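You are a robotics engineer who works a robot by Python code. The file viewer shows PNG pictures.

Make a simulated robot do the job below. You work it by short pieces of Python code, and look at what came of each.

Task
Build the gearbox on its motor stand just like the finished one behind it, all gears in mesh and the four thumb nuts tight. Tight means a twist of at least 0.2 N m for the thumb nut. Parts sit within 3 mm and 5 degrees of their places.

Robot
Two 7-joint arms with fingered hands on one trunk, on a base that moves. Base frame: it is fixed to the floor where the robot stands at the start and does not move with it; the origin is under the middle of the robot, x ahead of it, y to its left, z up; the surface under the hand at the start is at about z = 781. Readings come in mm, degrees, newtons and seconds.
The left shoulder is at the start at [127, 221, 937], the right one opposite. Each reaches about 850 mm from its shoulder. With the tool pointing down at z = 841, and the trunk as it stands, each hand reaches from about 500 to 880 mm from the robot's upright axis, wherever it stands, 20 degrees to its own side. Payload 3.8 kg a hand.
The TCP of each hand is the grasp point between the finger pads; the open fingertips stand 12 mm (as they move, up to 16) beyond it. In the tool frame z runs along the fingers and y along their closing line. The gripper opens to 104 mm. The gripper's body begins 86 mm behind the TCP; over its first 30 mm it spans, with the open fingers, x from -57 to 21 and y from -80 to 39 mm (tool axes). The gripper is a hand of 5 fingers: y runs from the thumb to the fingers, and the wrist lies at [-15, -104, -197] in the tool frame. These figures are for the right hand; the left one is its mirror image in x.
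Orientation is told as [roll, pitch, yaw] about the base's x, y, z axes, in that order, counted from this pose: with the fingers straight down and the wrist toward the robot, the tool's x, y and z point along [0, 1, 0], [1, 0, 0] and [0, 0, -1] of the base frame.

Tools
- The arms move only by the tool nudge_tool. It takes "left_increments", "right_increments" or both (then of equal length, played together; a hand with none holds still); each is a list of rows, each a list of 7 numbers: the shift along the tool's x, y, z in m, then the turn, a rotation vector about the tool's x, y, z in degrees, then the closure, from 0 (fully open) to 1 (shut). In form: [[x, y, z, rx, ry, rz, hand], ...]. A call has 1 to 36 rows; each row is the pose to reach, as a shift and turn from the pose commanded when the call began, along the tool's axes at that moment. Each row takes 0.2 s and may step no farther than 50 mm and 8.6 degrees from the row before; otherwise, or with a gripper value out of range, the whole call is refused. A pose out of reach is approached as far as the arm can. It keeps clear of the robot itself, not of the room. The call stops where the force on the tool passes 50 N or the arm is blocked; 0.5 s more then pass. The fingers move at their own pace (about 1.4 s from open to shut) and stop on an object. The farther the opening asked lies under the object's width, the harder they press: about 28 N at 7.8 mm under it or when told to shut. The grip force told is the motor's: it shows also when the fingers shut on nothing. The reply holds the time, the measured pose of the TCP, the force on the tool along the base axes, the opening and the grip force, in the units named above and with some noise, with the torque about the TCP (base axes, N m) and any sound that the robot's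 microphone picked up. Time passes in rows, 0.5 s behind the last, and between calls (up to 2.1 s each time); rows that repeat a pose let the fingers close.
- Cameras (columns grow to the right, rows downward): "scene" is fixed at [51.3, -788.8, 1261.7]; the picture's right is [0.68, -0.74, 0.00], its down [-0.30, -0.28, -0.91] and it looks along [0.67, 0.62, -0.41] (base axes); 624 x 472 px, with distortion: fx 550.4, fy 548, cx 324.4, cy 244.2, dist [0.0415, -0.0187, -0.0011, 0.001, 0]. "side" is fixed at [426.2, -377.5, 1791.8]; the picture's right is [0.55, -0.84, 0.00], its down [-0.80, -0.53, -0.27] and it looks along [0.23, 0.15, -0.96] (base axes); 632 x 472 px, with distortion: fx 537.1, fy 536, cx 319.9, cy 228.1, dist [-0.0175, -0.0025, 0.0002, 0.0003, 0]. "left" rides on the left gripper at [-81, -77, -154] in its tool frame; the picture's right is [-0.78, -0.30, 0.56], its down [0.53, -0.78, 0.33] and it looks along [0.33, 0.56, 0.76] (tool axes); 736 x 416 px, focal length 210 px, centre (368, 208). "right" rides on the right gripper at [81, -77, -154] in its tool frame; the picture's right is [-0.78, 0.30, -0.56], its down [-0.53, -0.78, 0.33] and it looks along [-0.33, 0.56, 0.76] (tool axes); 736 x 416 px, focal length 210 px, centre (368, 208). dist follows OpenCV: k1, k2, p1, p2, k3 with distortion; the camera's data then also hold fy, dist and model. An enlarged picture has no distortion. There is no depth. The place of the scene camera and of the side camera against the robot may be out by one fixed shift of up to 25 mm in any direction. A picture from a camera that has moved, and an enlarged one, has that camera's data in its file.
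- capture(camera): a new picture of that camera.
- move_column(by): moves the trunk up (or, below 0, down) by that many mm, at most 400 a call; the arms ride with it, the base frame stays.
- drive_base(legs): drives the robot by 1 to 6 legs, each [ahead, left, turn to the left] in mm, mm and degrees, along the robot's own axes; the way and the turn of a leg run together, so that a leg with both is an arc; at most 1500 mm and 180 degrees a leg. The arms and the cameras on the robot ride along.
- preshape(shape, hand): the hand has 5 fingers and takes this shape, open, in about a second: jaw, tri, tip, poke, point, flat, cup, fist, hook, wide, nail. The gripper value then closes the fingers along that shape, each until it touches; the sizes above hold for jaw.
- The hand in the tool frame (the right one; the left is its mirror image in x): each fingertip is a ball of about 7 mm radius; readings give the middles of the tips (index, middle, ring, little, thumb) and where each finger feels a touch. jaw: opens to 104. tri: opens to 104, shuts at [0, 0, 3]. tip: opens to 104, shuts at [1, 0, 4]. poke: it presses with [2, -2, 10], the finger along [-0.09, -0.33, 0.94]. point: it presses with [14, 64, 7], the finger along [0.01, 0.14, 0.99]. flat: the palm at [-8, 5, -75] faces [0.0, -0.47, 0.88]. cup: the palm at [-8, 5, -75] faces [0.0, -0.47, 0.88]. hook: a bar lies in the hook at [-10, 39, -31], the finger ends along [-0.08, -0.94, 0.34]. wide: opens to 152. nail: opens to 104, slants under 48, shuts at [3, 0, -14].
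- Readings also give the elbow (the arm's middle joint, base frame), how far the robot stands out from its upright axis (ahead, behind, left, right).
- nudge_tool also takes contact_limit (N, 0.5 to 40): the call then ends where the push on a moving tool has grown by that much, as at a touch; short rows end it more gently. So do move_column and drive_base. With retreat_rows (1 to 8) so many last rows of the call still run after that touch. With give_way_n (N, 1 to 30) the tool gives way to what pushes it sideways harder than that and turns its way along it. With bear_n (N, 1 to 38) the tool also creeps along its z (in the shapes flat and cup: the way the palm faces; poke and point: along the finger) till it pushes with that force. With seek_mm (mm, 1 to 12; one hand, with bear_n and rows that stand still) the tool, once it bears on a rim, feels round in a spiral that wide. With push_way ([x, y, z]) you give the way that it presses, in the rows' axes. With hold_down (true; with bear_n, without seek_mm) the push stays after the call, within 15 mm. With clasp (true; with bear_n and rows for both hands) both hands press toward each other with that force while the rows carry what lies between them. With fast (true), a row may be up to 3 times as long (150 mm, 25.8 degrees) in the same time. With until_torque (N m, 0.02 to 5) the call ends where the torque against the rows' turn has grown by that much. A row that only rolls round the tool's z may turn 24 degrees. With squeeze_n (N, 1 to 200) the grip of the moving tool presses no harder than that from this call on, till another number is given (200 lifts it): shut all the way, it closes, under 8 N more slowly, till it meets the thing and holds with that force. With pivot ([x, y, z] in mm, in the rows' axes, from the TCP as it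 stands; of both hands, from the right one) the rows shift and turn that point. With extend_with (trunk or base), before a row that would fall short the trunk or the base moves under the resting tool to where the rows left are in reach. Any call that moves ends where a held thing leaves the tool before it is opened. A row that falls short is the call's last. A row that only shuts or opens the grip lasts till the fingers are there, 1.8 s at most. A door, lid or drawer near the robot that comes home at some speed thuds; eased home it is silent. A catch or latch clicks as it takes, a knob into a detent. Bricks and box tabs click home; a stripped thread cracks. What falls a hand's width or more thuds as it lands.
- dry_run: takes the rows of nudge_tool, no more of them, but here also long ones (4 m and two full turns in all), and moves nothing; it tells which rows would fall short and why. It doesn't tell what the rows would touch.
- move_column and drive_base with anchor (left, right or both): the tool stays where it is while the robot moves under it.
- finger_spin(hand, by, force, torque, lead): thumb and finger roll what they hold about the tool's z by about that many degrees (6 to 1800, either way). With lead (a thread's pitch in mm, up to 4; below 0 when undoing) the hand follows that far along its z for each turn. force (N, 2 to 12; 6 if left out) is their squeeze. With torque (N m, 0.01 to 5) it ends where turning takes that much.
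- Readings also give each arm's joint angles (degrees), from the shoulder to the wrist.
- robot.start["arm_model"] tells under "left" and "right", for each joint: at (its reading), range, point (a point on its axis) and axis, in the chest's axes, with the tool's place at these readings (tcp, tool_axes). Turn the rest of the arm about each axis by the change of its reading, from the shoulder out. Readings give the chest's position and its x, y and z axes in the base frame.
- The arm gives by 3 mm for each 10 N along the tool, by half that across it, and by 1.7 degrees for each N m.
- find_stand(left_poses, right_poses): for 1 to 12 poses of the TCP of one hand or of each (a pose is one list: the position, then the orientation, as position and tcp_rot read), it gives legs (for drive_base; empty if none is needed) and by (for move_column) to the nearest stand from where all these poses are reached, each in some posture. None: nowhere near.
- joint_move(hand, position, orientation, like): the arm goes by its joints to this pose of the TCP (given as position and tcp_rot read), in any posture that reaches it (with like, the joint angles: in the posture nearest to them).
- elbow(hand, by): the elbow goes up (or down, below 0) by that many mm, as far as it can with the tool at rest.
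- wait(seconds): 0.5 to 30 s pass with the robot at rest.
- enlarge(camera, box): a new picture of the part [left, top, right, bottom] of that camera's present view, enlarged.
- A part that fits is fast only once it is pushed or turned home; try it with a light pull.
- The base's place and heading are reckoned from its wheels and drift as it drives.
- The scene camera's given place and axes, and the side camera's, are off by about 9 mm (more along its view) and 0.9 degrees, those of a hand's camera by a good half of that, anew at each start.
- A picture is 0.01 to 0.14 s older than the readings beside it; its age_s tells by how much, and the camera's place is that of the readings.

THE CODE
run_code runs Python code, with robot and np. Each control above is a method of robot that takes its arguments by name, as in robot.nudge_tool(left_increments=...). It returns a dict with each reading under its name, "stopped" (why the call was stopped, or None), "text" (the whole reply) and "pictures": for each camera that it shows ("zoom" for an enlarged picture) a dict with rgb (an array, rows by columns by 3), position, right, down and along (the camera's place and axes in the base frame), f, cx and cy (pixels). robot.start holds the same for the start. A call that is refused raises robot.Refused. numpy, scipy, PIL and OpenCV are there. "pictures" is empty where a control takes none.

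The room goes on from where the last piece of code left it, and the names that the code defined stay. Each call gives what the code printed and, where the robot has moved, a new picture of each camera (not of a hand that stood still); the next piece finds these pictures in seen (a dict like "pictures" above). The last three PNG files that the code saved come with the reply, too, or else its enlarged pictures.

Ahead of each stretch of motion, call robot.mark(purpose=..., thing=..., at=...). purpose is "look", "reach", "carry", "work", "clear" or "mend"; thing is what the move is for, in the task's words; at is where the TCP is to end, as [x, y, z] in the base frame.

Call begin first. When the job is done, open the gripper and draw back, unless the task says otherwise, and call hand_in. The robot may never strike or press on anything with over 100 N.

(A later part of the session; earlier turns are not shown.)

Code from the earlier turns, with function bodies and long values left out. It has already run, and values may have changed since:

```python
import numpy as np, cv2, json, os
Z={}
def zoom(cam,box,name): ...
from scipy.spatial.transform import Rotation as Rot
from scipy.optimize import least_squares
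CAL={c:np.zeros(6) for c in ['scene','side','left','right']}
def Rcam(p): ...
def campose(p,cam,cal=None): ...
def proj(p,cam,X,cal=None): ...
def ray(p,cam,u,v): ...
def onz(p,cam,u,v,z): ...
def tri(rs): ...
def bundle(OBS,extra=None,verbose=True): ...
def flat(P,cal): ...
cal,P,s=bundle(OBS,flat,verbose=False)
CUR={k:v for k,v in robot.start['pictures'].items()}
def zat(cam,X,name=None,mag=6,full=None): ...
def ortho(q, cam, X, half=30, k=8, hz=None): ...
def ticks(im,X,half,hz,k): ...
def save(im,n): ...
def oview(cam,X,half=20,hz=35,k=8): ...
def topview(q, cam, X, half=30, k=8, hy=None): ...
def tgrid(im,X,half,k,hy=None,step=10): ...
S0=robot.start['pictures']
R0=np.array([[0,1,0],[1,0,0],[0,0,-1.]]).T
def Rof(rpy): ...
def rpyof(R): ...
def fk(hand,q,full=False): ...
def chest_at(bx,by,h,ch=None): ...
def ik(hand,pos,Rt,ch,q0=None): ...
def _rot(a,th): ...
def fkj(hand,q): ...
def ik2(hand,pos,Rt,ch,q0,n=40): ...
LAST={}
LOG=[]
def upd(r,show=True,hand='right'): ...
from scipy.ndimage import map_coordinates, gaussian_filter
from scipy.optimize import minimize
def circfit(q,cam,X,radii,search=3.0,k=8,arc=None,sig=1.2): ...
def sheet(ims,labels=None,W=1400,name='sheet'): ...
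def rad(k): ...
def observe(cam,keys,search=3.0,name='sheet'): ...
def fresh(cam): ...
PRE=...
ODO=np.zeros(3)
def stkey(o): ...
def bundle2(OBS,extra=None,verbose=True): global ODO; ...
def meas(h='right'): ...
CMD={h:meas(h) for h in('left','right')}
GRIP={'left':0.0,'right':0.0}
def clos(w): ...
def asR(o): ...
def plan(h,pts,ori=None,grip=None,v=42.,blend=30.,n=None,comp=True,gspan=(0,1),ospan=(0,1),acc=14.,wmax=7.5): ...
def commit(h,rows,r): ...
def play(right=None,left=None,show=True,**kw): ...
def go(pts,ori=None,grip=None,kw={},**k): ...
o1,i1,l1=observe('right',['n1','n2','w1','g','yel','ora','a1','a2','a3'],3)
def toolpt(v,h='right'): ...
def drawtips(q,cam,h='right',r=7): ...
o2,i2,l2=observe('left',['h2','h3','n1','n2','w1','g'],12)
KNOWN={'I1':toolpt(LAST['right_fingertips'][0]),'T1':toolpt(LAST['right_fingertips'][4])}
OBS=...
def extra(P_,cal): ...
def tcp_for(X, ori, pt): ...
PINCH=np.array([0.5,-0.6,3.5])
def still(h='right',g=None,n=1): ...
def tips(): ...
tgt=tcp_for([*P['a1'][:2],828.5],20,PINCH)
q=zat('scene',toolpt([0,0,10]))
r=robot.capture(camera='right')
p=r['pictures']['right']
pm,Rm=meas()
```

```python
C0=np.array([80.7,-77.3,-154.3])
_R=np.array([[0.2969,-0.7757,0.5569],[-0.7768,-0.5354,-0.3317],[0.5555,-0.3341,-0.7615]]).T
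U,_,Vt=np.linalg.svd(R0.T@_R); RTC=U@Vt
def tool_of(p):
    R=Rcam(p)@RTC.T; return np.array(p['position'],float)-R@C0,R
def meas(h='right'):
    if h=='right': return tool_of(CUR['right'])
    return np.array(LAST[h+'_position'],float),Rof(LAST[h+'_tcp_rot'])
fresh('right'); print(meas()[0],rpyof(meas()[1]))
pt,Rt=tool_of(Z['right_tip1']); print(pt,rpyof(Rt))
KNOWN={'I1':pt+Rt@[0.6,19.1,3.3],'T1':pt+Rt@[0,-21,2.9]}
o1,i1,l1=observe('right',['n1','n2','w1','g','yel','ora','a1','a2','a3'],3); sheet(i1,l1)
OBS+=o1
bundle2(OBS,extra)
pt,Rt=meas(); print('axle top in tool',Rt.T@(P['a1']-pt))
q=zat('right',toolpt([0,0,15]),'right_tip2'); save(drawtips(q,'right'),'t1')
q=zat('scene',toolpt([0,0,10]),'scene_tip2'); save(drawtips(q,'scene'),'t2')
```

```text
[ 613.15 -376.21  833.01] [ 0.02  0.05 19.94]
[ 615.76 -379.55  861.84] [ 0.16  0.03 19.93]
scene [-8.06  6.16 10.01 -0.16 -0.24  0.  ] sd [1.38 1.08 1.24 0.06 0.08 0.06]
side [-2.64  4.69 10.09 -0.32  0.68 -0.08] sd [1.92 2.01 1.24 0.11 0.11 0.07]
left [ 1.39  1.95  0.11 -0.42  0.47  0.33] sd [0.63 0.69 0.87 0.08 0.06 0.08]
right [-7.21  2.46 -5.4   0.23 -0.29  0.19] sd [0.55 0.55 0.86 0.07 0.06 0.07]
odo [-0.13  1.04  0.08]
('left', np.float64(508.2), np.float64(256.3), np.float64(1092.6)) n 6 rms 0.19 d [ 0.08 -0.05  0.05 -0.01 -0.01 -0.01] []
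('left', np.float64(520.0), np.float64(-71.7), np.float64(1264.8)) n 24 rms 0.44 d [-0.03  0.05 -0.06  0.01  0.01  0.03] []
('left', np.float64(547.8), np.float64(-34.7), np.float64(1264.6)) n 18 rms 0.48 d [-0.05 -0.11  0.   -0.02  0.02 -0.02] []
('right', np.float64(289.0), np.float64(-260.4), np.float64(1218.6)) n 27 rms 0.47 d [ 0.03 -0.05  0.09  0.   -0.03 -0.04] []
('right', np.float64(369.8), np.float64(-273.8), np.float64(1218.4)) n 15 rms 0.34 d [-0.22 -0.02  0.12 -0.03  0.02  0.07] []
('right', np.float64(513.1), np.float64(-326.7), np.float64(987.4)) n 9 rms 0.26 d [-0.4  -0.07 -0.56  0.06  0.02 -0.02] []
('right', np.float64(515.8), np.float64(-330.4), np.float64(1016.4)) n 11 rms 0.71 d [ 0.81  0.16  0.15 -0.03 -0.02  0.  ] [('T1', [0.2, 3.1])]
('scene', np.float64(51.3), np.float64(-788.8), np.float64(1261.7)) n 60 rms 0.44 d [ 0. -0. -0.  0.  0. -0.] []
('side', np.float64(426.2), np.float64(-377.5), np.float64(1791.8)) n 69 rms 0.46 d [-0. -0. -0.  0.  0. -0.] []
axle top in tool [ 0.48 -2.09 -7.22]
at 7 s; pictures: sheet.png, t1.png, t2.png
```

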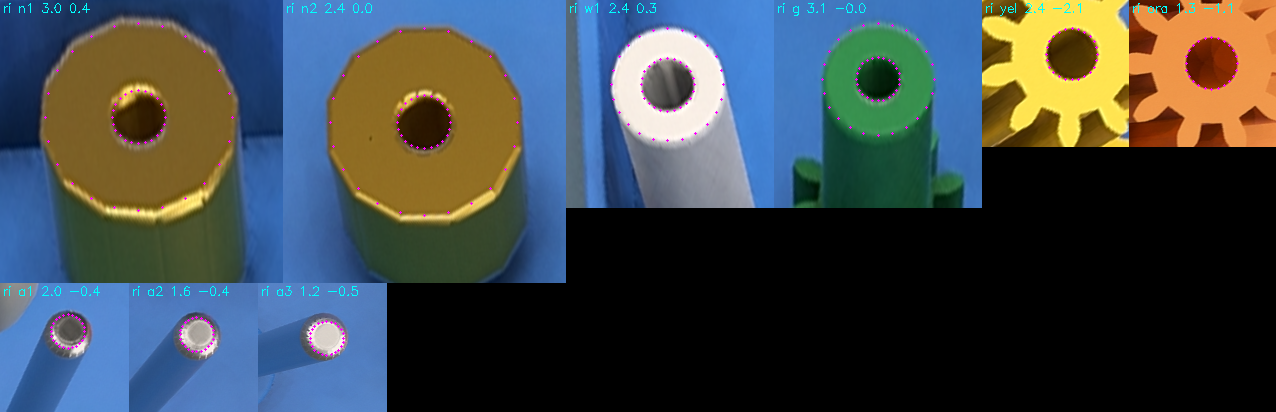

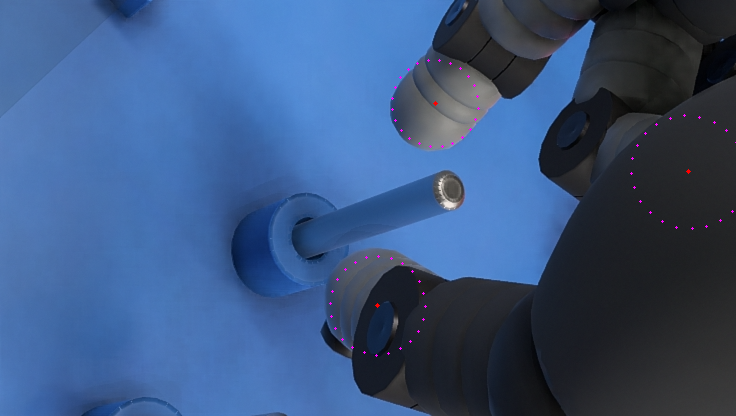

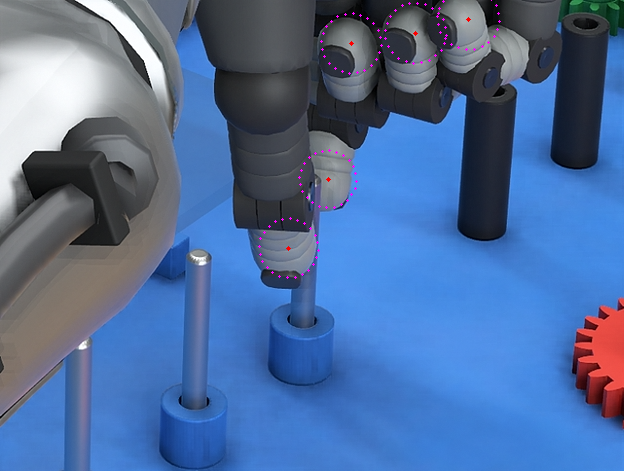

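```python
COR={}   # station -> pose correction (shift, turn) in the base frame
def skey(p,cam): return (cam,)+tuple(np.round(p['position'],1))+tuple(np.round(p['along'],3))
def stkey(o): return skey(Z[o[0]],o[1])
def campose(p,cam,cal=None):
    c=(CAL[cam] if cal is None else cal); R=Rcam(p); C=np.array(p['position'],float)
    d=COR.get(skey(p,cam))
    if d is not None: C=C+d[:3]; R=cv2.Rodrigues(np.radians(d[3:]))[0]@R
    return C+R@c[:3], R@cv2.Rodrigues(np.radians(c[3:6]))[0]
def tool_of(p,d=None):
    if d is None: d=COR.get(skey(p,'right'),np.zeros(6))
    R=cv2.Rodrigues(np.radians(d[3:]))[0]@Rcam(p)@RTC.T; return np.array(p['position'],float)+d[:3]-R@C0,R
TIPS={'I1':('right_tip1',[0.6,19.1,3.3]),'T1':('right_tip1',[0,-21,2.9]),'I2':('right_tip2',[0.8,16.8,3.5]),'T2':('right_tip2',[-0.1,-18.5,2.9])}
OBS+=[('right_tip2','right','I2',np.array([432,107.]),3),('right_tip2','right','T2',np.array([374,298.]),5),('scene_tip2','scene','I2',np.array([323,182.]),3),('scene_tip2','scene','T2',np.array([281,250.]),3)]
SIGST=np.array([.6,.6,.6,.09,.09,.09])
def bundle3(OBS,verbose=True):
    global ODO
    names=[k for k in sorted({o[2] for o in OBS}) if len({stkey(o) for o in OBS if o[2]==k})>=2]
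    O=[o for o in OBS if o[2] in names]; idx={k:i for i,k in enumerate(names)}
    X0=np.array([P[k] if k in P else tri([ray(Z[o[0]],o[1],*o[3]) for o in O if o[2]==k])[0] for k in names])
    cams=['scene','side','left','right']; keys=[stkey(o) for o in O]; st=sorted(set(keys)); G=[]
    for s in st:
        os_=[o for o,k in zip(O,keys) if k==s]; p=Z[os_[0][0]]
        f=np.array([Z[o[0]]['f'] for o in os_]); ab=np.array([(o[3]-[Z[o[0]]['cx'],Z[o[0]]['cy']])/Z[o[0]]['f'] for o in os_])
        G.append(dict(cam=s[0],C=np.array(p['position'],float),R=Rcam(p),pre=os_[0][0] in PRE,i=np.array([idx[o[2]] for o in os_]),ab=ab,w=(f/np.array([o[4] for o in os_]))[:,None],f=f,os=os_))
    n0=30+6*len(st); Rs={c:Rcam(S0[c]) for c in cams}
    TP=[(idx[k],Z[n],st.index(skey(Z[n],'right')),np.array(v)) for k,(n,v) in TIPS.items()]
    def errs(x):
        X=x[n0:].reshape(-1,3); out=[]
        for j,g in enumerate(G):
            C,R=g['C'],g['R']
            if g['cam'] in('left','right'):
                d=x[30+6*j:36+6*j]; C=C+d[:3]; R=cv2.Rodrigues(np.radians(d[3:]))[0]@R
            c=x[6*cams.index(g['cam']):][:6]; C=C+R@c[:3]; R=R@cv2.Rodrigues(np.radians(c[3:]))[0]
            if g['pre']:
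                Rz=_rot([0,0,1],np.radians(x[29])); C=Rz@C+[x[27],x[28],0]; R=Rz@R
            y=(X[g['i']]-C)@R; out.append(y[:,:2]/y[:,2:]-g['ab'])
        return out
    def res(x):
        r=[(e*g['w']).ravel() for e,g in zip(errs(x),G)]; sh=x[24:27]; X=x[n0:].reshape(-1,3)
        for i,c in enumerate(cams):
            cal=x[6*i:6*i+6]
            if i<2: r+=[(cal[:3]-Rs[c].T@sh)/np.array([4,4,8]),cal[3:]/0.55]
            else: r+=[cal[:3]/np.array([3,3,4.5]),cal[3:]/0.33]
        r+=[sh/14,x[27:30]/[5,5,.5],(x[30:n0].reshape(-1,6)/SIGST).ravel(),np.array(flat(dict(zip(names,X)),None))]
        for i,p,j,v in TP:
            pt,Rt=tool_of(p,x[30+6*j:36+6*j]); r.append((X[i]-pt-Rt@v)/0.3)
        return np.concatenate(r)
    x0=np.concatenate([CAL[c] for c in cams]+[np.zeros(3),ODO]+[COR.get(s,np.zeros(6)) for s in st]+[X0.ravel()])
    s=least_squares(res,x0,loss='soft_l1',f_scale=2.5,max_nfev=25); x=s.x
    sd=np.sqrt(np.diag(np.linalg.inv(s.jac.T@s.jac)))
    for i,c in enumerate(cams): CAL[c]=x[6*i:6*i+6].copy()
    for j,k in enumerate(st):
        if k[0] in('left','right'): COR[k]=x[30+6*j:36+6*j].copy()
    ODO=x[27:30].copy(); P.update(dict(zip(names,x[n0:].reshape(-1,3))))
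    if verbose:
        for i,c in enumerate(cams): print(c,CAL[c],'sd',sd[6*i:6*i+6])
        for j,(e,g) in enumerate(zip(errs(x),G)):
            e=e*g['f'][:,None]; print(st[j][0],np.array(st[j][1:4]),'n',len(e),'rms %.2f'%np.sqrt((e**2).mean()),'d',x[30+6*j:36+6*j],[(o[2],np.round(ee,1).tolist()) for o,ee in zip(g['os'],e) if np.abs(ee).max()>2.5])
bundle3(OBS)
for n_,c_ in [('right_tip1',[617.2,-379.2,862]),('right_tip2',CMD['right'][0])]:
    pt,Rt=tool_of(Z[n_]); print(pt,rpyof(Rt),'minus cmd',pt-c_)
pt,Rt=meas(); print('axle top in tool',Rt.T@(P['a1']-pt), P['a1'],P['h1'])
```

```text
scene [-6.33  6.    9.89 -0.16 -0.32 -0.02] sd [1.53 1.12 1.55 0.07 0.1  0.07]
side [-1.93  3.67  9.9  -0.36  0.66 -0.16] sd [2.03 2.16 1.54 0.13 0.12 0.09]
left [ 1.53  1.61  0.23 -0.44  0.44  0.26] sd [0.76 0.82 0.97 0.1  0.09 0.1 ]
right [-6.54  2.31 -4.94  0.24 -0.32  0.13] sd [0.41 0.45 0.69 0.1  0.09 0.09]
left [ 508.2  256.3 1092.6] n 6 rms 0.15 d [ 0.12 -0.07  0.    0.   -0.01 -0.03] []
left [ 520.   -71.7 1264.8] n 24 rms 0.44 d [-0.04  0.02 -0.13  0.    0.01  0.05] []
left [ 547.8  -34.7 1264.6] n 18 rms 0.48 d [-0.12 -0.12  0.06 -0.02  0.03 -0.03] []
right [ 289.  -260.4 1218.6] n 27 rms 0.46 d [ 0.04  0.    0.12  0.   -0.05 -0.05] []
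right [ 369.8 -273.8 1218.4] n 15 rms 0.27 d [-0.34 -0.08  0.35 -0.03  0.02  0.09] []
right [ 513.1 -326.7  987.4] n 11 rms 1.69 d [-0.43 -0.09 -0.61  0.09  0.02 -0.02] [('T2', [-1.3, 7.5])]
right [ 515.8 -330.4 1016.4] n 11 rms 0.47 d [ 0.87  0.34  0.17 -0.04 -0.01 -0.  ] []
scene [  51.3 -788.8 1261.7] n 62 rms 0.51 d [ 0. -0.  0.  0.  0. -0.] []
side [ 426.2 -377.5 1791.8] n 69 rms 0.46 d [-0.  0. -0. -0. -0. -0.] []
[ 616.65 -379.33  862.06] [ 0.12  0.04 19.92] minus cmd [-0.55 -0.13  0.06]
[ 612.66 -376.08  832.29] [ 0.11  0.03 19.92] minus cmd [-0.38  0.3   0.39]
axle top in tool [-0.28 -0.99 -7.87] [ 611.83 -376.69  840.16] [602.12 -23.15 844.25]
at 7 s; pictures: none, as the robot has not moved
```

```python
import functools
_plan=plan
def plan(h,pts,ori=None,grip=None,**k):
    k.setdefault('comp',False); return _plan(h,pts,ori,grip,**k)
r=play(right=still(g=1.0),squeeze_n=18); tips(); print(r['text'])
for c in ['right','scene']: fresh(c)
q=zat('right',toolpt([0,0,15])); save(drawtips(q,'right'),'t1')
q=zat('scene',toolpt([0,0,10])); save(drawtips(q,'scene'),'t2')
```

```text
t=8.5 stop: None | pos [610.7, -374.8, 831.9] rot [0.1, 0.1, 20.1] F [-3.1, 0.6, 0.7] M [0.03, 0.0, 0.02] w 0.1 gf 18.1
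   >> right joints allow a turn about the tool's z of: [170.0, -100.0]
tips [3.7, -1.1, 2.3] [-3.1, -6.3, 1.6] {}
clock: 8.5
left_position: [619.1, 240.4, 939.6]
left_tcp_rot: [-0.1, -0.3, -54.7]
left_force: [0.5, -0.1, 0.2]
left_mean force: [0.03, 0.02, -0.09]
left_moment: [0.02, 0.01, -0.01]
left_gripper_width: 103.6
left_gripper_force: 0.1
left_shape: jaw
left_fingertips: [[-6.1, 58.1, 2.8], [10.5, 58.8, 4.0], [28.9, 60.0, -1.1], [43.1, 56.5, -19.5], [0.5, -58.6, 2.5]]
left_joint angles: [111.1, 34.6, -45.3, 68.6, 93.1, -98.3, -33.1]
left_elbow: [305.6, 358.3, 941.0]
right_position: [610.7, -374.8, 831.9]
right_tcp_rot: [0.1, 0.1, 20.1]
right_force: [-3.1, 0.6, 0.7]
right_mean force: [-0.84, 0.25, -0.03]
right_moment: [0.03, 0.0, 0.02]
right_gripper_width: 0.1
right_gripper_force: 18.1
right_shape: tip
right_fingertips: [[3.7, -1.1, 2.3], [-8.9, -4.2, -51.8], [-25.1, -6.8, -59.8], [-35.5, -7.4, -66.9], [-3.1, -6.3, 1.6]]
right_joint angles: [71.9, 112.3, -40.1, 120.1, 101.4, -54.1, 10.6]
right_elbow: [218.0, -558.1, 1017.0]
right joints allow a turn about the tool's z of: [170.0, -100.0]
trunk travel left (down, up): [-50.0, 406.0]
robot x, y, heading: [28.0, -92.1, 13.8]
stands out: [725.0, 343.0, 447.0, 567.0]
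chest position: [114.6, -69.0, 953.8]
chest axes: [[0.8836, 0.2195, -0.4137], [-0.2412, 0.9705, -0.0003], [0.4014, 0.1, 0.9104]]
at 9 s; pictures: scene, right, side, t1.png, t2.png
```

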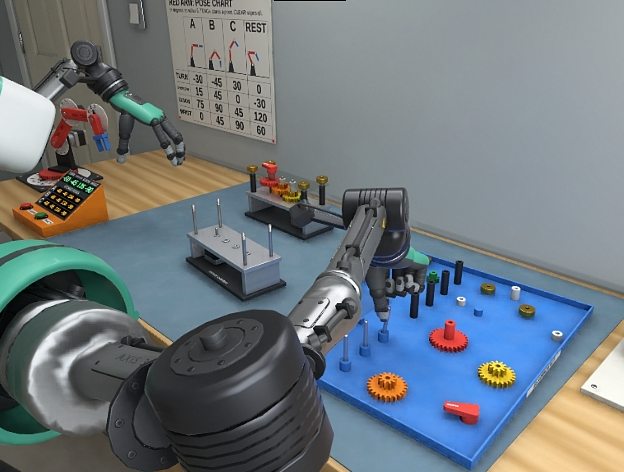

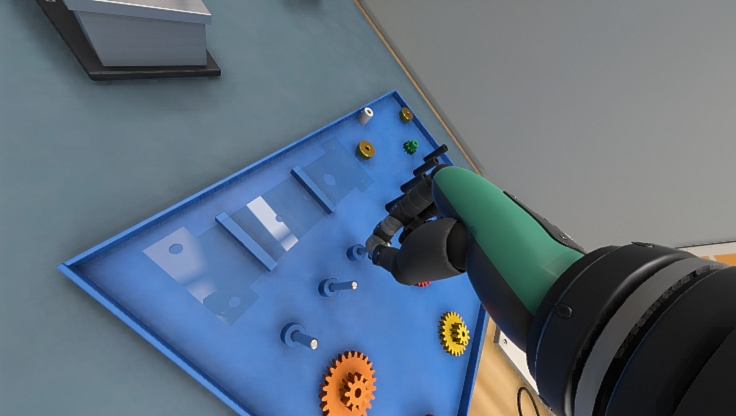

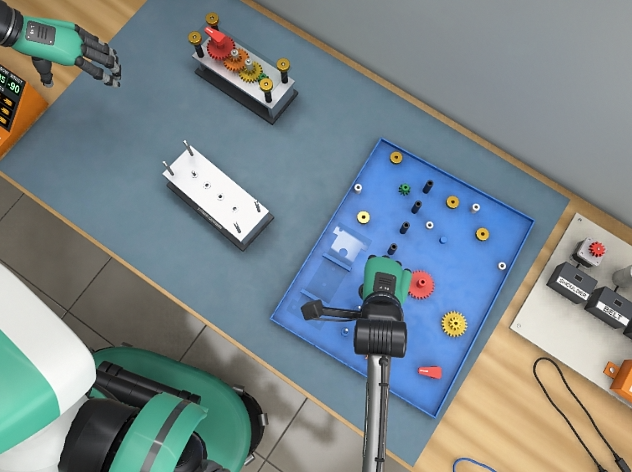

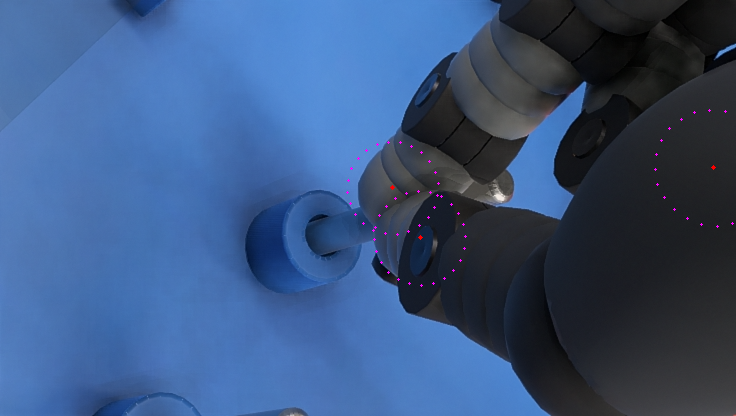

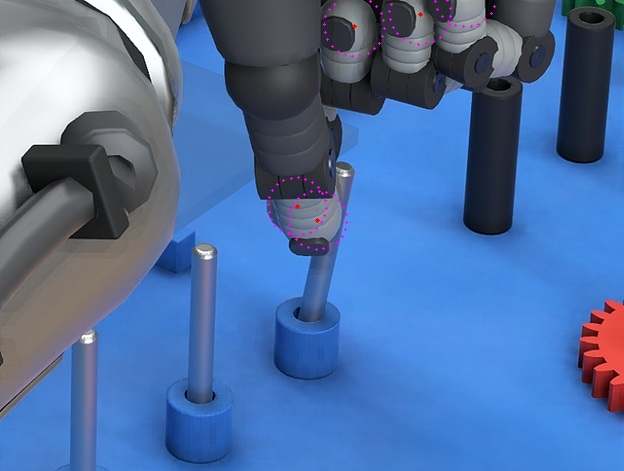

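```python
robot.mark(purpose='mend',thing='axle',at=[613,-376,862])
r=play(right=still(g=clos(24)))
r=go([CMD['right'][0]+[0,0,30]],v=20,acc=10)
r=upd(robot.preshape(shape='tri',hand='right')); GRIP['right']=0.0; print(LAST['right_fingertips'])
for c in ['right','scene']: fresh(c)
q=zat('right',[*P['a1'][:2],825]); save(drawtips(q,'right'),'t1')
q=zat('scene',[*P['a1'][:2],845],mag=4); save(drawtips(q,'scene'),'t2')
```

```text
t=9.8 stop: None | pos [611.7, -375.9, 832.5] rot [0.1, 0.0, 20.1] F [0.4, 0.5, -0.3] M [0.01, 0.02, 0.01] w 24.0 gf 0.1
   >> right joints allow a turn about the tool's z of: [170.0, -100.0]
t=10.9 stop: None | pos [612.6, -377.4, 860.3] rot [0.1, 0.0, 19.9] F [-0.1, -0.1, -0.8] M [-0.02, -0.01, 0.0] w 24.0 gf 0.0
   >> right joints allow a turn about the tool's z of: [170.0, -90.0]
t=11.8 stop: None | pos [612.7, -377.3, 860.1] rot [0.0, 0.2, 20.0] F [-0.7, 0.7, 0.3] M [0.0, 0.02, 0.0] w 93.8 gf 0.0
[[8.1, 57.1, 3.6], [-9.0, 52.6, 4.1], [-26.1, -7.5, -54.8], [-37.3, -8.3, -61.7], [0.1, -59.1, 2.2]]
at 12 s; pictures: scene, right, side, t1.png, t2.png
```

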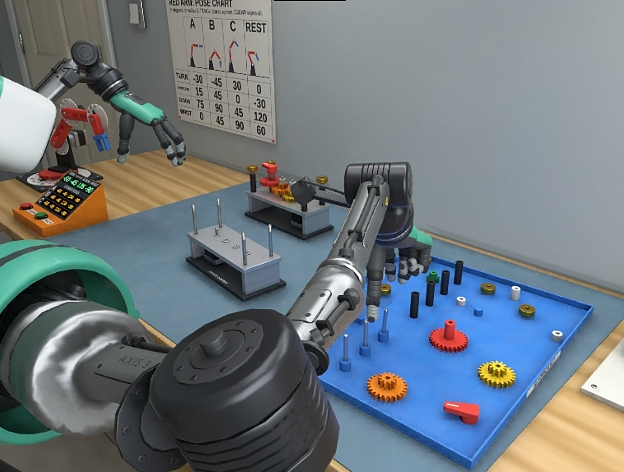

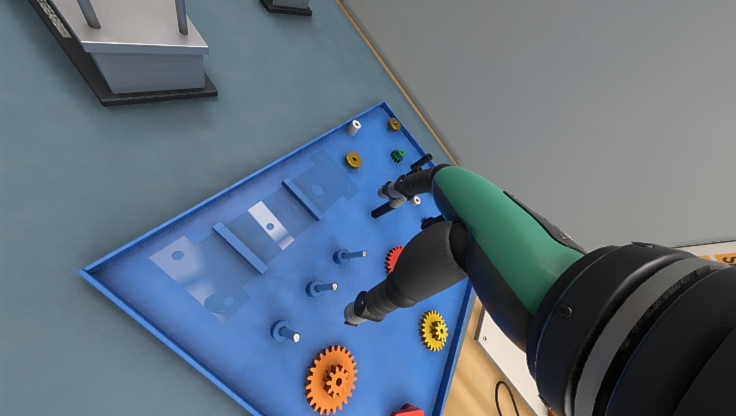

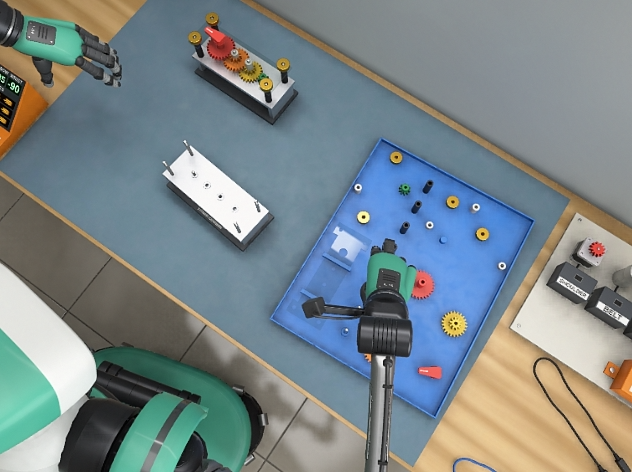

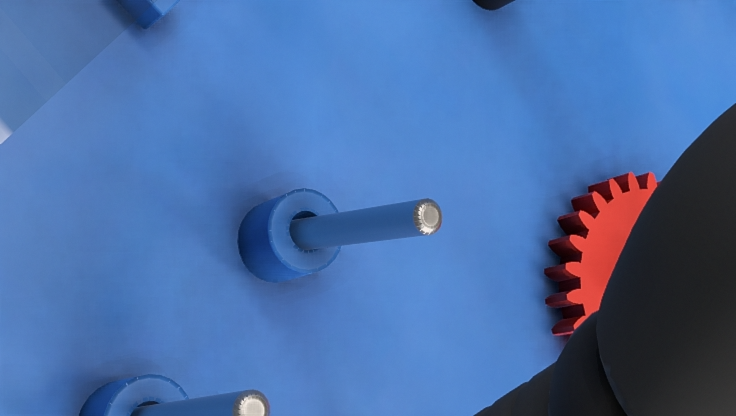

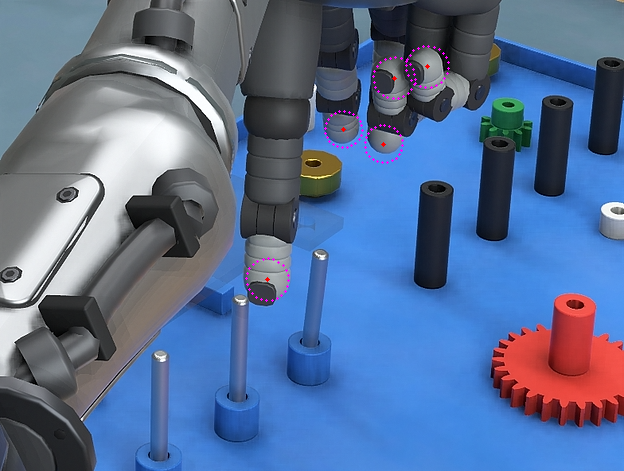

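```python
def locate(keys,cam='right',search=3.5,show=True,keep=False,name='sheet'):
    fresh(cam); k=skey(CUR[cam],cam); COR.pop(k,None)
    o,ims,lab=observe(cam,keys,search)
    def f(d):
        COR[k]=d
        return np.concatenate([(proj(Z[x[0]],cam,P[x[2]])-x[3])/0.8 for x in o]+[d/SIGST])
    s=least_squares(f,np.zeros(6),loss='soft_l1',f_scale=1.5); e=f(s.x)[:-6].reshape(-1,2)*.8
    if show: sheet(ims,lab,name=name)
    print('corr',s.x,'res',{x[2]:np.round(ee,1).tolist() for x,ee in zip(o,e) if np.abs(ee).max()>1.2},'rms %.2f'%np.sqrt((e**2).mean()))
    if keep: OBS.extend(o)
    if cam=='right':
        pt,Rt=meas(); print('true',pt,rpyof(Rt),'minus cmd',pt-CMD['right'][0],'reading minus true',np.array(LAST['right_position'])-pt)
    return o
o=locate(['n1','n2','w1','g','yel','ora','a2','a3'])
rs=[]
for c in ['right','scene']:
    q=zat(c,P['a1']); Y,s_,vis=circfit(q,c,P['a1'],[2.1],8); rs.append(ray(q,c,*proj(q,c,Y))); print(c,Y)
print(tri(rs))
```

```text
corr [-0.3   0.13 -0.65  0.04  0.05 -0.05] res {} rms 0.18
true [ 612.84 -376.89  861.3 ] [ 0.14  0.04 19.92] minus cmd [-0.2  -0.52 -0.6 ] reading minus true [-0.14 -0.41 -1.2 ]
right [ 609.99 -380.84  840.16]
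scene [ 610.9  -380.42  840.16]
(array([ 609.99, -380.85,  840.57]), [0.23, 0.23])
at 12 s; pictures: sheet.png
```

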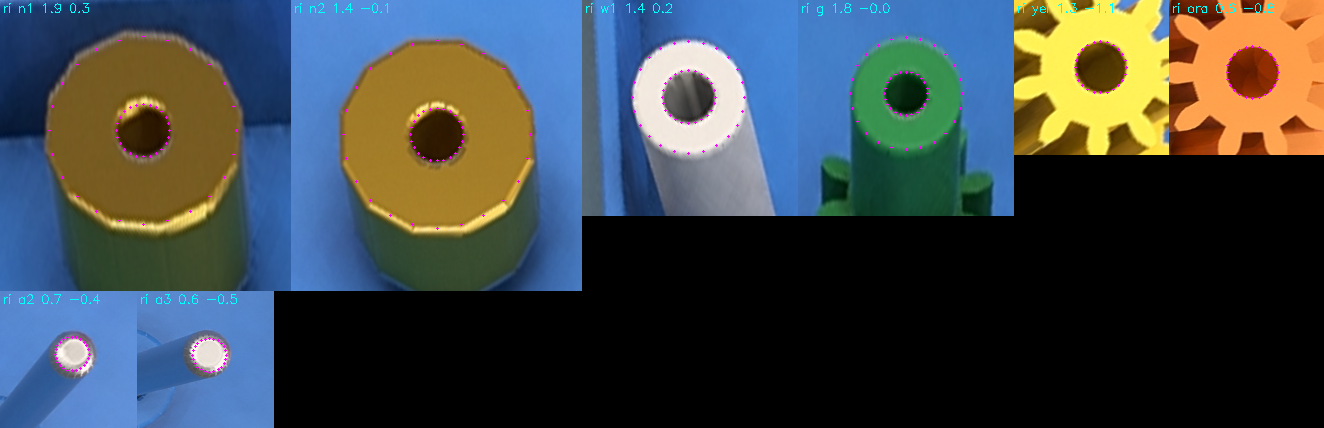

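```python
PAX=np.array([-0.4,1.8,3.5]); BIAS=np.array([-0.35,0,0.1])   # true minus commanded
tgt=tcp_for([611.5,-377.2,828.0],20,PAX)-BIAS
robot.mark(purpose='mend',thing='axle',at=tgt.tolist())
p0,Rc=CMD['right']
def rows_to(seq,h='right'):
    # seq: (position, orientation or None, closure) for each row
    p0,Rc=CMD[h]; out=[]
    for p,o,g in seq:
        rv=np.zeros(3) if o is None else np.degrees(Rot.from_matrix(Rc.T@asR(o)).as_rotvec())
        out.append([float(x) for x in (*(Rc.T@(np.array(p)-p0)/1000),*rv,g)])
    return out
zs=[861,860,858.5,856.5,854,849,842,836,833,tgt[2]]
seq=[([tgt[0],tgt[1],z],20,clos(24)) for z in zs]
r=play(right=rows_to(seq)); print(LAST['right_fingertips'])
r=play(right=still(g=clos(2.0)),squeeze_n=8); print(LAST['right_fingertips'])
for c in ['right','scene']: fresh(c)
q=zat('right',toolpt([0,0,15])); save(drawtips(q,'right'),'t1')
q=zat('scene',toolpt([0,0,10])); save(drawtips(q,'scene'),'t2')
```

```text
t=14.5 stop: None | pos [609.1, -377.4, 832.8] rot [-0.1, 0.1, 20.0] F [0.3, -0.3, -0.2] M [0.0, -0.01, 0.01] w 23.3 gf 0.0
   >> right joints allow a turn about the tool's z of: [170.0, -100.0]
[[7.8, 18.6, 4.0], [-8.9, 19.3, 4.0], [-26.1, -7.5, -54.8], [-36.2, -8.2, -62.0], [-0.2, -20.2, 3.4]]
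t=16.3 stop: None | pos [609.3, -377.4, 832.3] rot [0.0, 0.1, 20.0] F [0.0, -0.4, -0.4] M [-0.04, -0.01, 0.01] w 0.0 gf 6.6
   >> right joints allow a turn about the tool's z of: [170.0, -100.0]
[[8.0, 3.1, 3.5], [-9.5, 6.2, 2.8], [-25.6, -7.0, -59.6], [-36.3, -8.1, -66.3], [1.1, -6.3, 3.1]]
at 16 s; pictures: scene, right, side, t1.png, t2.png
```

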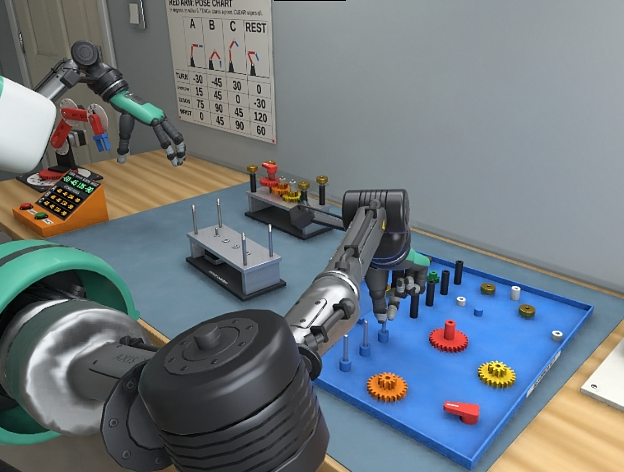

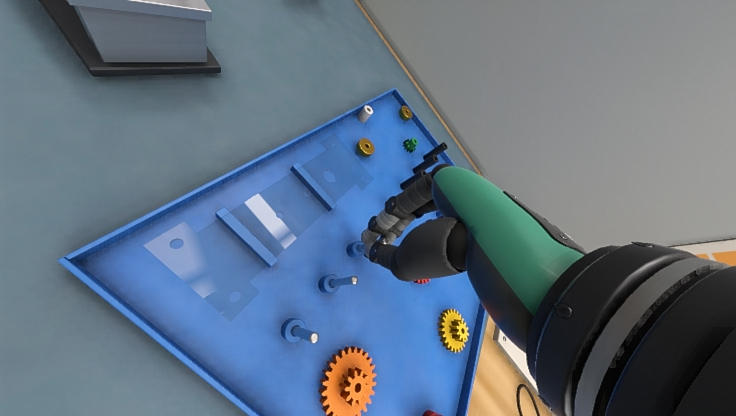

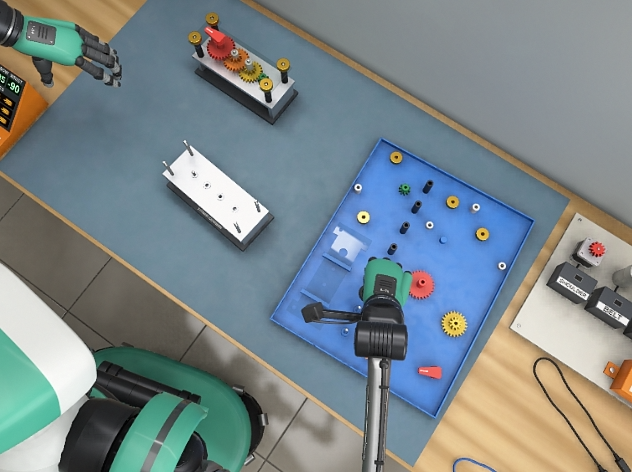

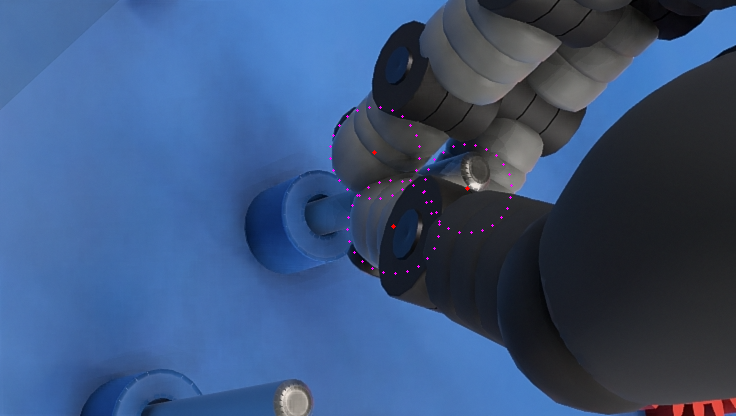

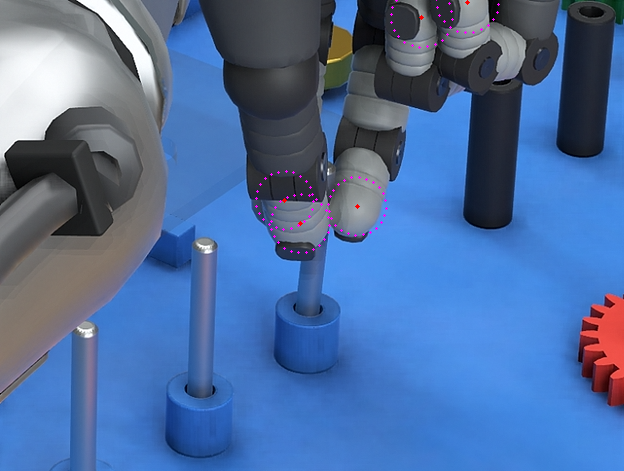

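```python
print(LOG[-1])
o=locate(['n1','n2','w1','g','yel','ora','a2','a3'],show=False)
q=zat('right',P['a1']); Y,s_,vis=circfit(q,'right',P['a1'],[2.1],6); pt,Rt=meas(); print(Y,Rt.T@(Y-pt))
im=cv2.resize(q['rgb'][60:340,220:600],None,fx=3,fy=3,interpolation=cv2.INTER_CUBIC); save(np.clip(im*1.5,0,255).astype(np.uint8),'t1')
```

```text
clock: 16.3
left_position: [619.5, 240.1, 939.4]
left_tcp_rot: [-0.1, -0.3, -54.7]
left_force: [0.1, -0.8, -0.2]
left_mean force: [-0.12, -0.09, 0.05]
left_moment: [0.01, -0.01, 0.02]
left_gripper_width: 103.6
left_gripper_force: 0.0
left_shape: jaw
left_fingertips: [[-6.1, 58.1, 2.8], [10.5, 58.8, 4.0], [28.9, 60.0, -1.1], [43.1, 56.5, -19.5], [0.5, -58.6, 2.5]]
left_joint angles: [111.1, 34.6, -45.3, 68.6, 93.1, -98.3, -33.1]
left_elbow: [305.6, 358.3, 941.0]
right_position: [609.3, -377.4, 832.3]
right_tcp_rot: [0.0, 0.1, 20.0]
right_force: [0.0, -0.4, -0.4]
right_mean force: [-0.05, -0.02, 0.19]
right_moment: [-0.04, -0.01, 0.01]
right_gripper_width: 0.0
right_gripper_force: 6.6
right_shape: tri
right_fingertips: [[8.0, 3.1, 3.5], [-9.5, 6.2, 2.8], [-25.6, -7.0, -59.6], [-36.3, -8.1, -66.3], [1.1, -6.3, 3.1]]
right_touch: [-, [-4.6, 3.9, 3.6], -, -, [1.1, -1.1, 2.9]]
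right_joint angles: [72.4, 113.2, -40.9, 120.5, 102.0, -53.6, 10.1]
right_elbow: [213.9, -555.9, 1017.2]
right joints allow a turn about the tool's z of: [170.0, -100.0]
trunk travel left (down, up): [-50.0, 406.0]
robot x, y, heading: [28.1, -92.1, 13.8]
stands out: [725.0, 343.0, 447.0, 566.0]
chest position: [115.0, -69.3, 953.7]
chest axes: [[0.8834, 0.2196, -0.414], [-0.2412, 0.9705, 0.0001], [0.4017, 0.0998, 0.9103]]
corr [-0.53  0.59 -0.52 -0.    0.08 -0.05] res {} rms 0.17
true [ 609.26 -377.5   831.25] [ 0.14  0.02 19.92] minus cmd [-0.76 -0.06 -0.15] reading minus true [0.04 0.1  1.05]
[ 613.09 -379.25  840.16] [-2.93  3.   -8.92]
at 16 s; pictures: t1.png
```

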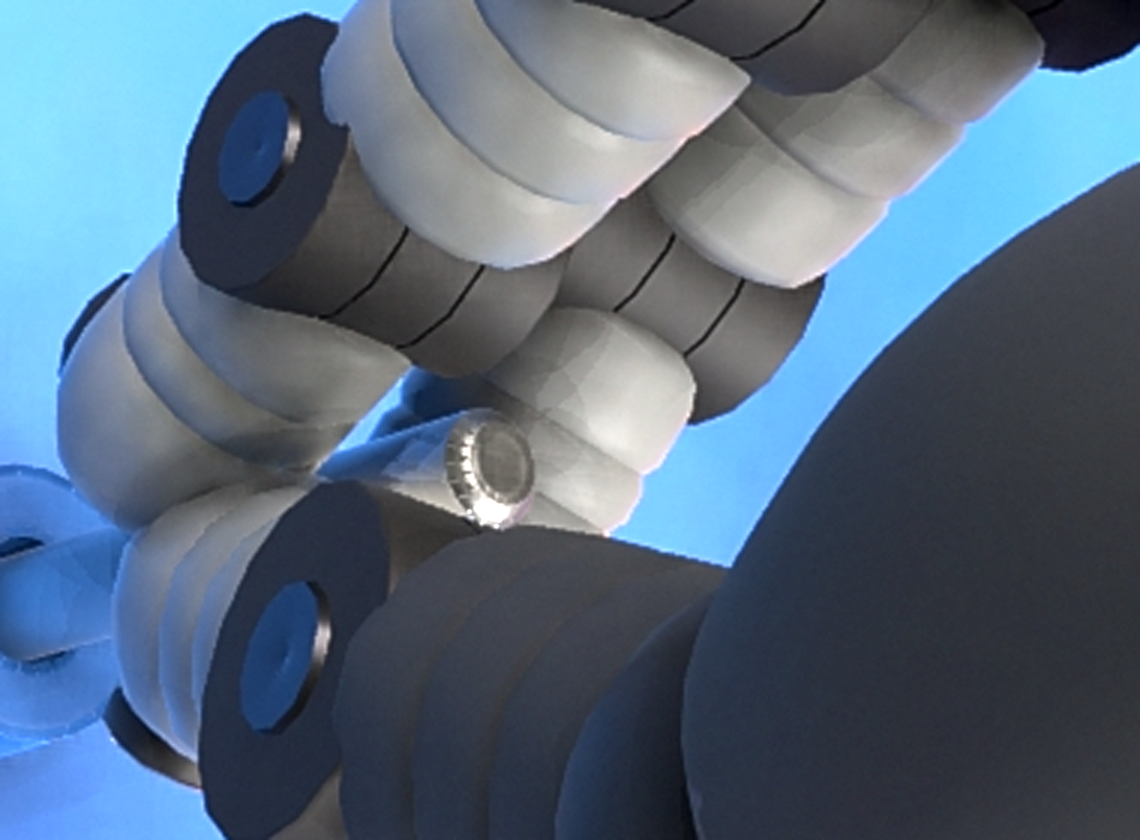

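```python
def tips(): print('tips',[LAST['right_fingertips'][i] for i in(0,1,4)],[l for l in LOG[-1].split('\n') if 'right_touch' in l or 'right_mean' in l])
robot.mark(purpose='carry',thing='axle',at=[610,-377,862])
r=go([CMD['right'][0]+[0,0,30]],v=10,acc=5); tips()
o=locate(['n1','n2','w1','g','yel','ora','a2','a3'],show=False); fresh('scene')
q=zat('right',toolpt([0,0,20]),'right_ax'); save(q['rgb'],'t1')
q=zat('scene',toolpt([0,0,20]),'scene_ax'); save(q['rgb'],'t2')
```

```text
t=17.8 stop: None | pos [608.4, -377.2, 862.0] rot [-0.1, 0.1, 20.0] F [0.4, 0.8, 0.0] M [0.0, 0.02, -0.01] w 0.0 gf 3.5
   >> right joints allow a turn about the tool's z of: [170.0, -90.0]
tips [[8.4, 4.4, 4.8], [-9.1, 5.9, 3.8], [1.4, -6.5, 1.7]] ['right_touch: [-, [-3.7, 3.7, 2.9], -, -, [1.8, -0.3, 2.7]]']
corr [-0.59  0.12 -0.53  0.04 -0.05 -0.01] res {} rms 0.23
true [ 609.13 -377.64  861.22] [ 0.14 -0.03 19.92] minus cmd [-0.89 -0.2  -0.18] reading minus true [-0.73  0.44  0.78]
at 18 s; pictures: scene, right, side, t1.png, t2.png
```

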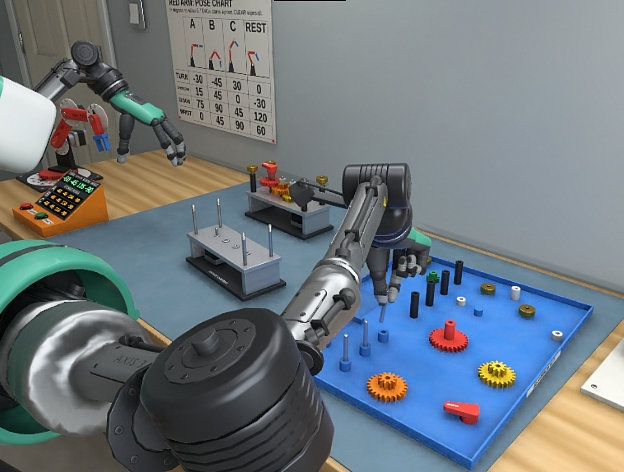

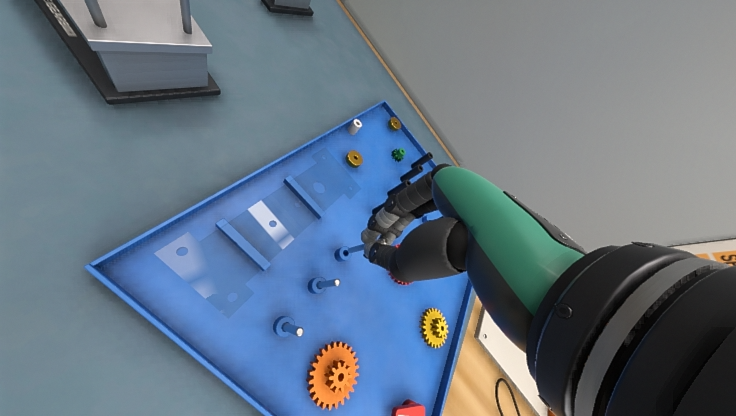

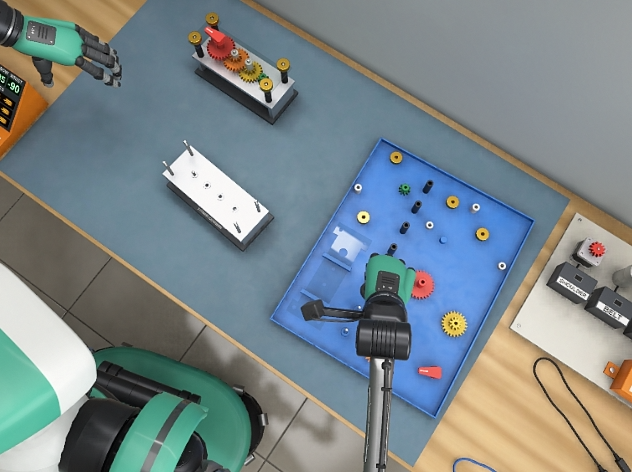

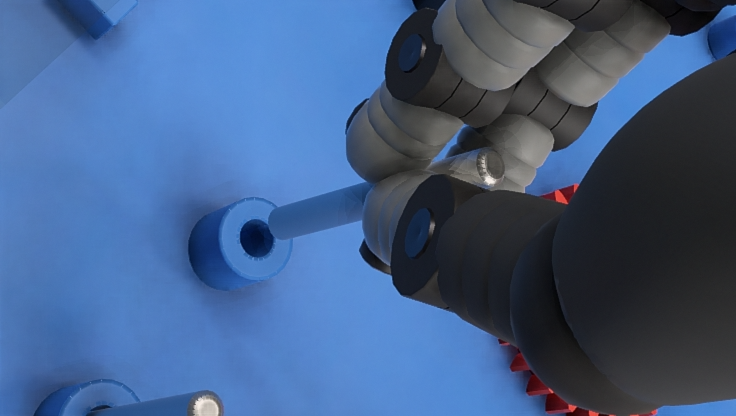

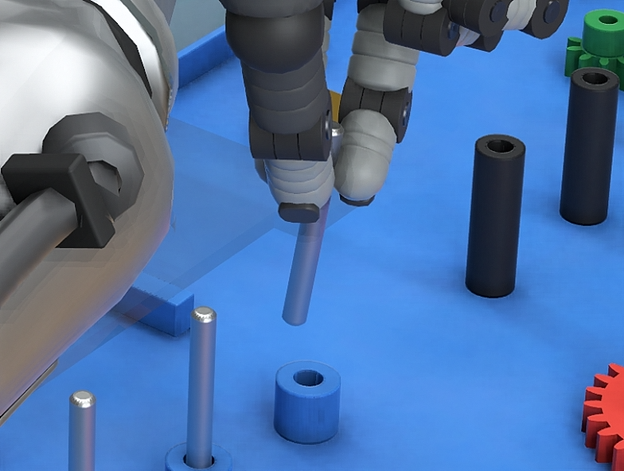

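```python
def cylpts(q,cam,B,u,r,s0,s1,n=14):
    # silhouette points and outward normals (picture) of a cylinder from B along u
    C,_=campose(q,cam); out=[]
    for s in np.linspace(s0,s1,n):
        X=B+u*s; v=C-X; v-=u*(v@u); d=np.linalg.norm(v); v/=d; e=np.cross(u,v)
        for sg in(1,-1):
            nn=sg*e*np.sqrt(1-(r/d)**2)+v*r/d; out.append((X+r*nn,X+(r+.3)*nn))
    return out
def rimpts(q,cam,B,u,r,side=1,n=13,span=75):
    # half of a rim: side=1 the half toward the camera, -1 the far half
    C,_=campose(q,cam); v=C-B; v-=u*(v@u); v/=np.linalg.norm(v); e=np.cross(u,v)
    return [(B+r*w,B+(r+.3)*w) for w in (side*v*np.cos(t)+e*np.sin(t) for t in np.radians(np.linspace(-span,span,n)))]
def grads(q,sig=1.0):
    key='g%.1f'%sig
    if key not in q:
        g=np.stack([gaussian_filter(np.sqrt(q['rgb'][...,c].astype(float)+4)*16,sig) for c in range(3)],-1); q[key]=(np.gradient(g,axis=1),np.gradient(g,axis=0))
    return q[key]
def escore(q,cam,pts,sig=1.0):
    a=proj(q,cam,np.array([p[0] for p in pts])); b=proj(q,cam,np.array([p[1] for p in pts])); nn=b-a; nn/=np.linalg.norm(nn,axis=1)[:,None]+1e-9
    gx,gy=grads(q,sig)
    v=np.stack([map_coordinates(gx[...,c],[a[:,1],a[:,0]],order=1)*nn[:,0]+map_coordinates(gy[...,c],[a[:,1],a[:,0]],order=1)*nn[:,1] for c in range(3)],-1)
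    return np.sqrt(np.linalg.norm(v,axis=1)+0.2).sum()
def drawpts(q,cam,pts,mag=2,pad=40):
    a=proj(q,cam,np.array([p[0] for p in pts])); x0,y0=np.maximum(a.min(0)-pad,0).astype(int); x1,y1=(a.max(0)+pad).astype(int)
    im=cv2.resize(q['rgb'][y0:y1,x0:x1],None,fx=mag,fy=mag,interpolation=cv2.INTER_CUBIC)
    for w in a: cv2.circle(im,(int(round((w[0]-x0+.5)*mag-.5)),int(round((w[1]-y0+.5)*mag-.5))),1,(255,0,255),-1)
    return im
def fitmodel(views,model,B0,u0,sigs=(3.,1.5,1.0),prior=None,name='fit',mag=2):
    # views: [(picture,cam)], model(q,cam,B,u) -> edge points
    def un(x):
        u=np.array([x[3]/40,x[4]/40,1.]); return x[:3],u/np.linalg.norm(u)
    x=np.array([*B0,40*u0[0]/u0[2],40*u0[1]/u0[2]],float)
    for sg in sigs:
        def f(x):
            B,u=un(x); return -sum(escore(q,c,model(q,c,B,u),sg) for q,c in views)+(prior(B,u) if prior else 0)
        x=minimize(f,x,method='Nelder-Mead',options=dict(xatol=.02,fatol=.01,maxfev=500,initial_simplex=np.vstack([x,x+np.eye(5)*.25*sg]))).x
    B,u=un(x); sheet([drawpts(q,c,model(q,c,B,u),mag) for q,c in views],name=name); return B,u
Bt,e1=tri([ray(Z['right_ax'],'right',491,166),ray(Z['scene_ax'],'scene',336,131)])
Bb,e2=tri([ray(Z['right_ax'],'right',281,222),ray(Z['scene_ax'],'scene',294,319)])
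print(Bt,e1,Bb,e2,np.linalg.norm(Bt-Bb))
def axmodel(q,cam,B,u):
    p=cylpts(q,cam,B,u,3,1.5,22 if cam=='right' else 26)+rimpts(q,cam,B+u*.6,u,2.8,1,9)
    if cam=='right': p+=rimpts(q,cam,B+u*54.2,u,3,-1,9)
    return p
B,u=fitmodel([(Z['right_ax'],'right'),(Z['scene_ax'],'scene')],axmodel,Bb,(Bt-Bb)/np.linalg.norm(Bt-Bb))
pt,Rt=meas(); print(B,u,'tilt',np.degrees(np.arccos(u[2])),'in tool',Rt.T@(B-pt),Rt.T@u, Rt.T@(B+55*u-pt))
```

```text
[ 613.64 -380.09  869.01] [0.13, 0.13] [ 608.74 -374.21  816.84] [0.03, 0.03] 52.73530198743479
[ 608.46 -374.21  816.3 ] [ 0.07 -0.09  0.99] tilt 6.65556593060848 in tool [ 3.34  0.52 44.93] [-0.11  0.03 -0.99] [-2.66  2.28 -9.71]
at 18 s; pictures: fit.png
```

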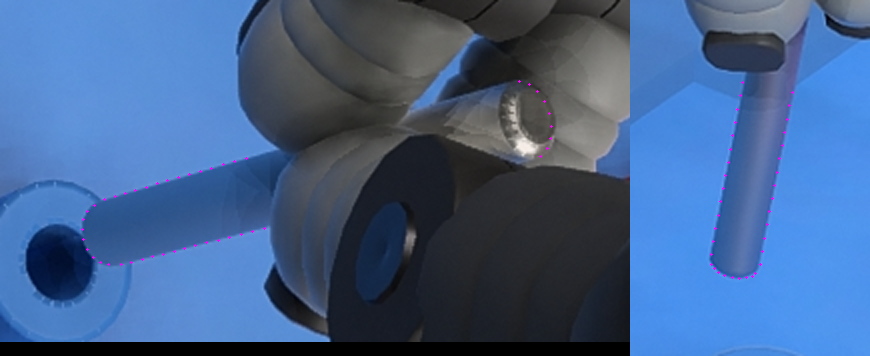

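```python
def upright(u_tool,yaw):
    R=Rof([0,0,yaw]); a=R@u_tool; ax=np.cross(a,[0,0,1.]); s=np.linalg.norm(ax)
    return Rot.from_rotvec(ax/max(s,1e-9)*np.arcsin(s)).as_matrix()@R
def inhand(B,u):
    pt,Rt=meas(); return Rt.T@(B-pt),Rt.T@u
bT,uT=inhand(B,u); BIAS=np.array([-0.6,-0.1,-0.1])
Rg=upright(uT,10); tgt=tcp_for(P['h1']+[0,0,7],Rg,bT)-BIAS
rows=plan('right',[[606,-372,975],[tgt[0],tgt[1]-10,975],tgt],Rg,blend=60,v=38,acc=10)
print(len(rows),rpyof(Rg),tgt, robot.dry_run(right_increments=rows)['text'][:200])
robot.mark(purpose='carry',thing='axle',at=tgt.tolist())
r=play(right=rows); tips()
for c in CUR: fresh(c)
pt,Rt=meas(); Bp=pt+Rt@bT
save(zat('right',Bp+[0,0,15])['rgb'],'t1'); save(zat('left',Bp+[0,0,15])['rgb'],'t2'); save(zat('scene',Bp+[0,0,15])['rgb'],'t3')
```

```text
17 [-6.27 -1.83 10.1 ] [600.52 -21.84 896.34] every row is in reach
right fingertips at the last pose, as now bent (base frame): [[602.0, -13.0, 892.0], [607.0, -30.0, 894.0], [596.0, -41.0, 961.0], [596.0, -53.0, 968.0], [594.0, -22.0, 895.0]]
t=22.3 stop: None | pos [599.3, -23.1, 897.2] rot [-6.0, -1.7, 10.2] F [0.4, -0.2, 0.3] M [-0.01, 0.01, -0.01] w 0.0 gf 8.1
   >> right joints allow a turn about the tool's z of: [0.0, -110.0]
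tips [[8.4, 3.4, 4.2], [-8.7, 6.0, 4.5], [0.8, -4.5, 1.3]] ['right_touch: [-, [-3.3, 4.6, 2.7], -, -, [1.7, -0.2, 2.6]]']
at 22 s; pictures: scene, right, side, t1.png, t2.png, t3.png
```

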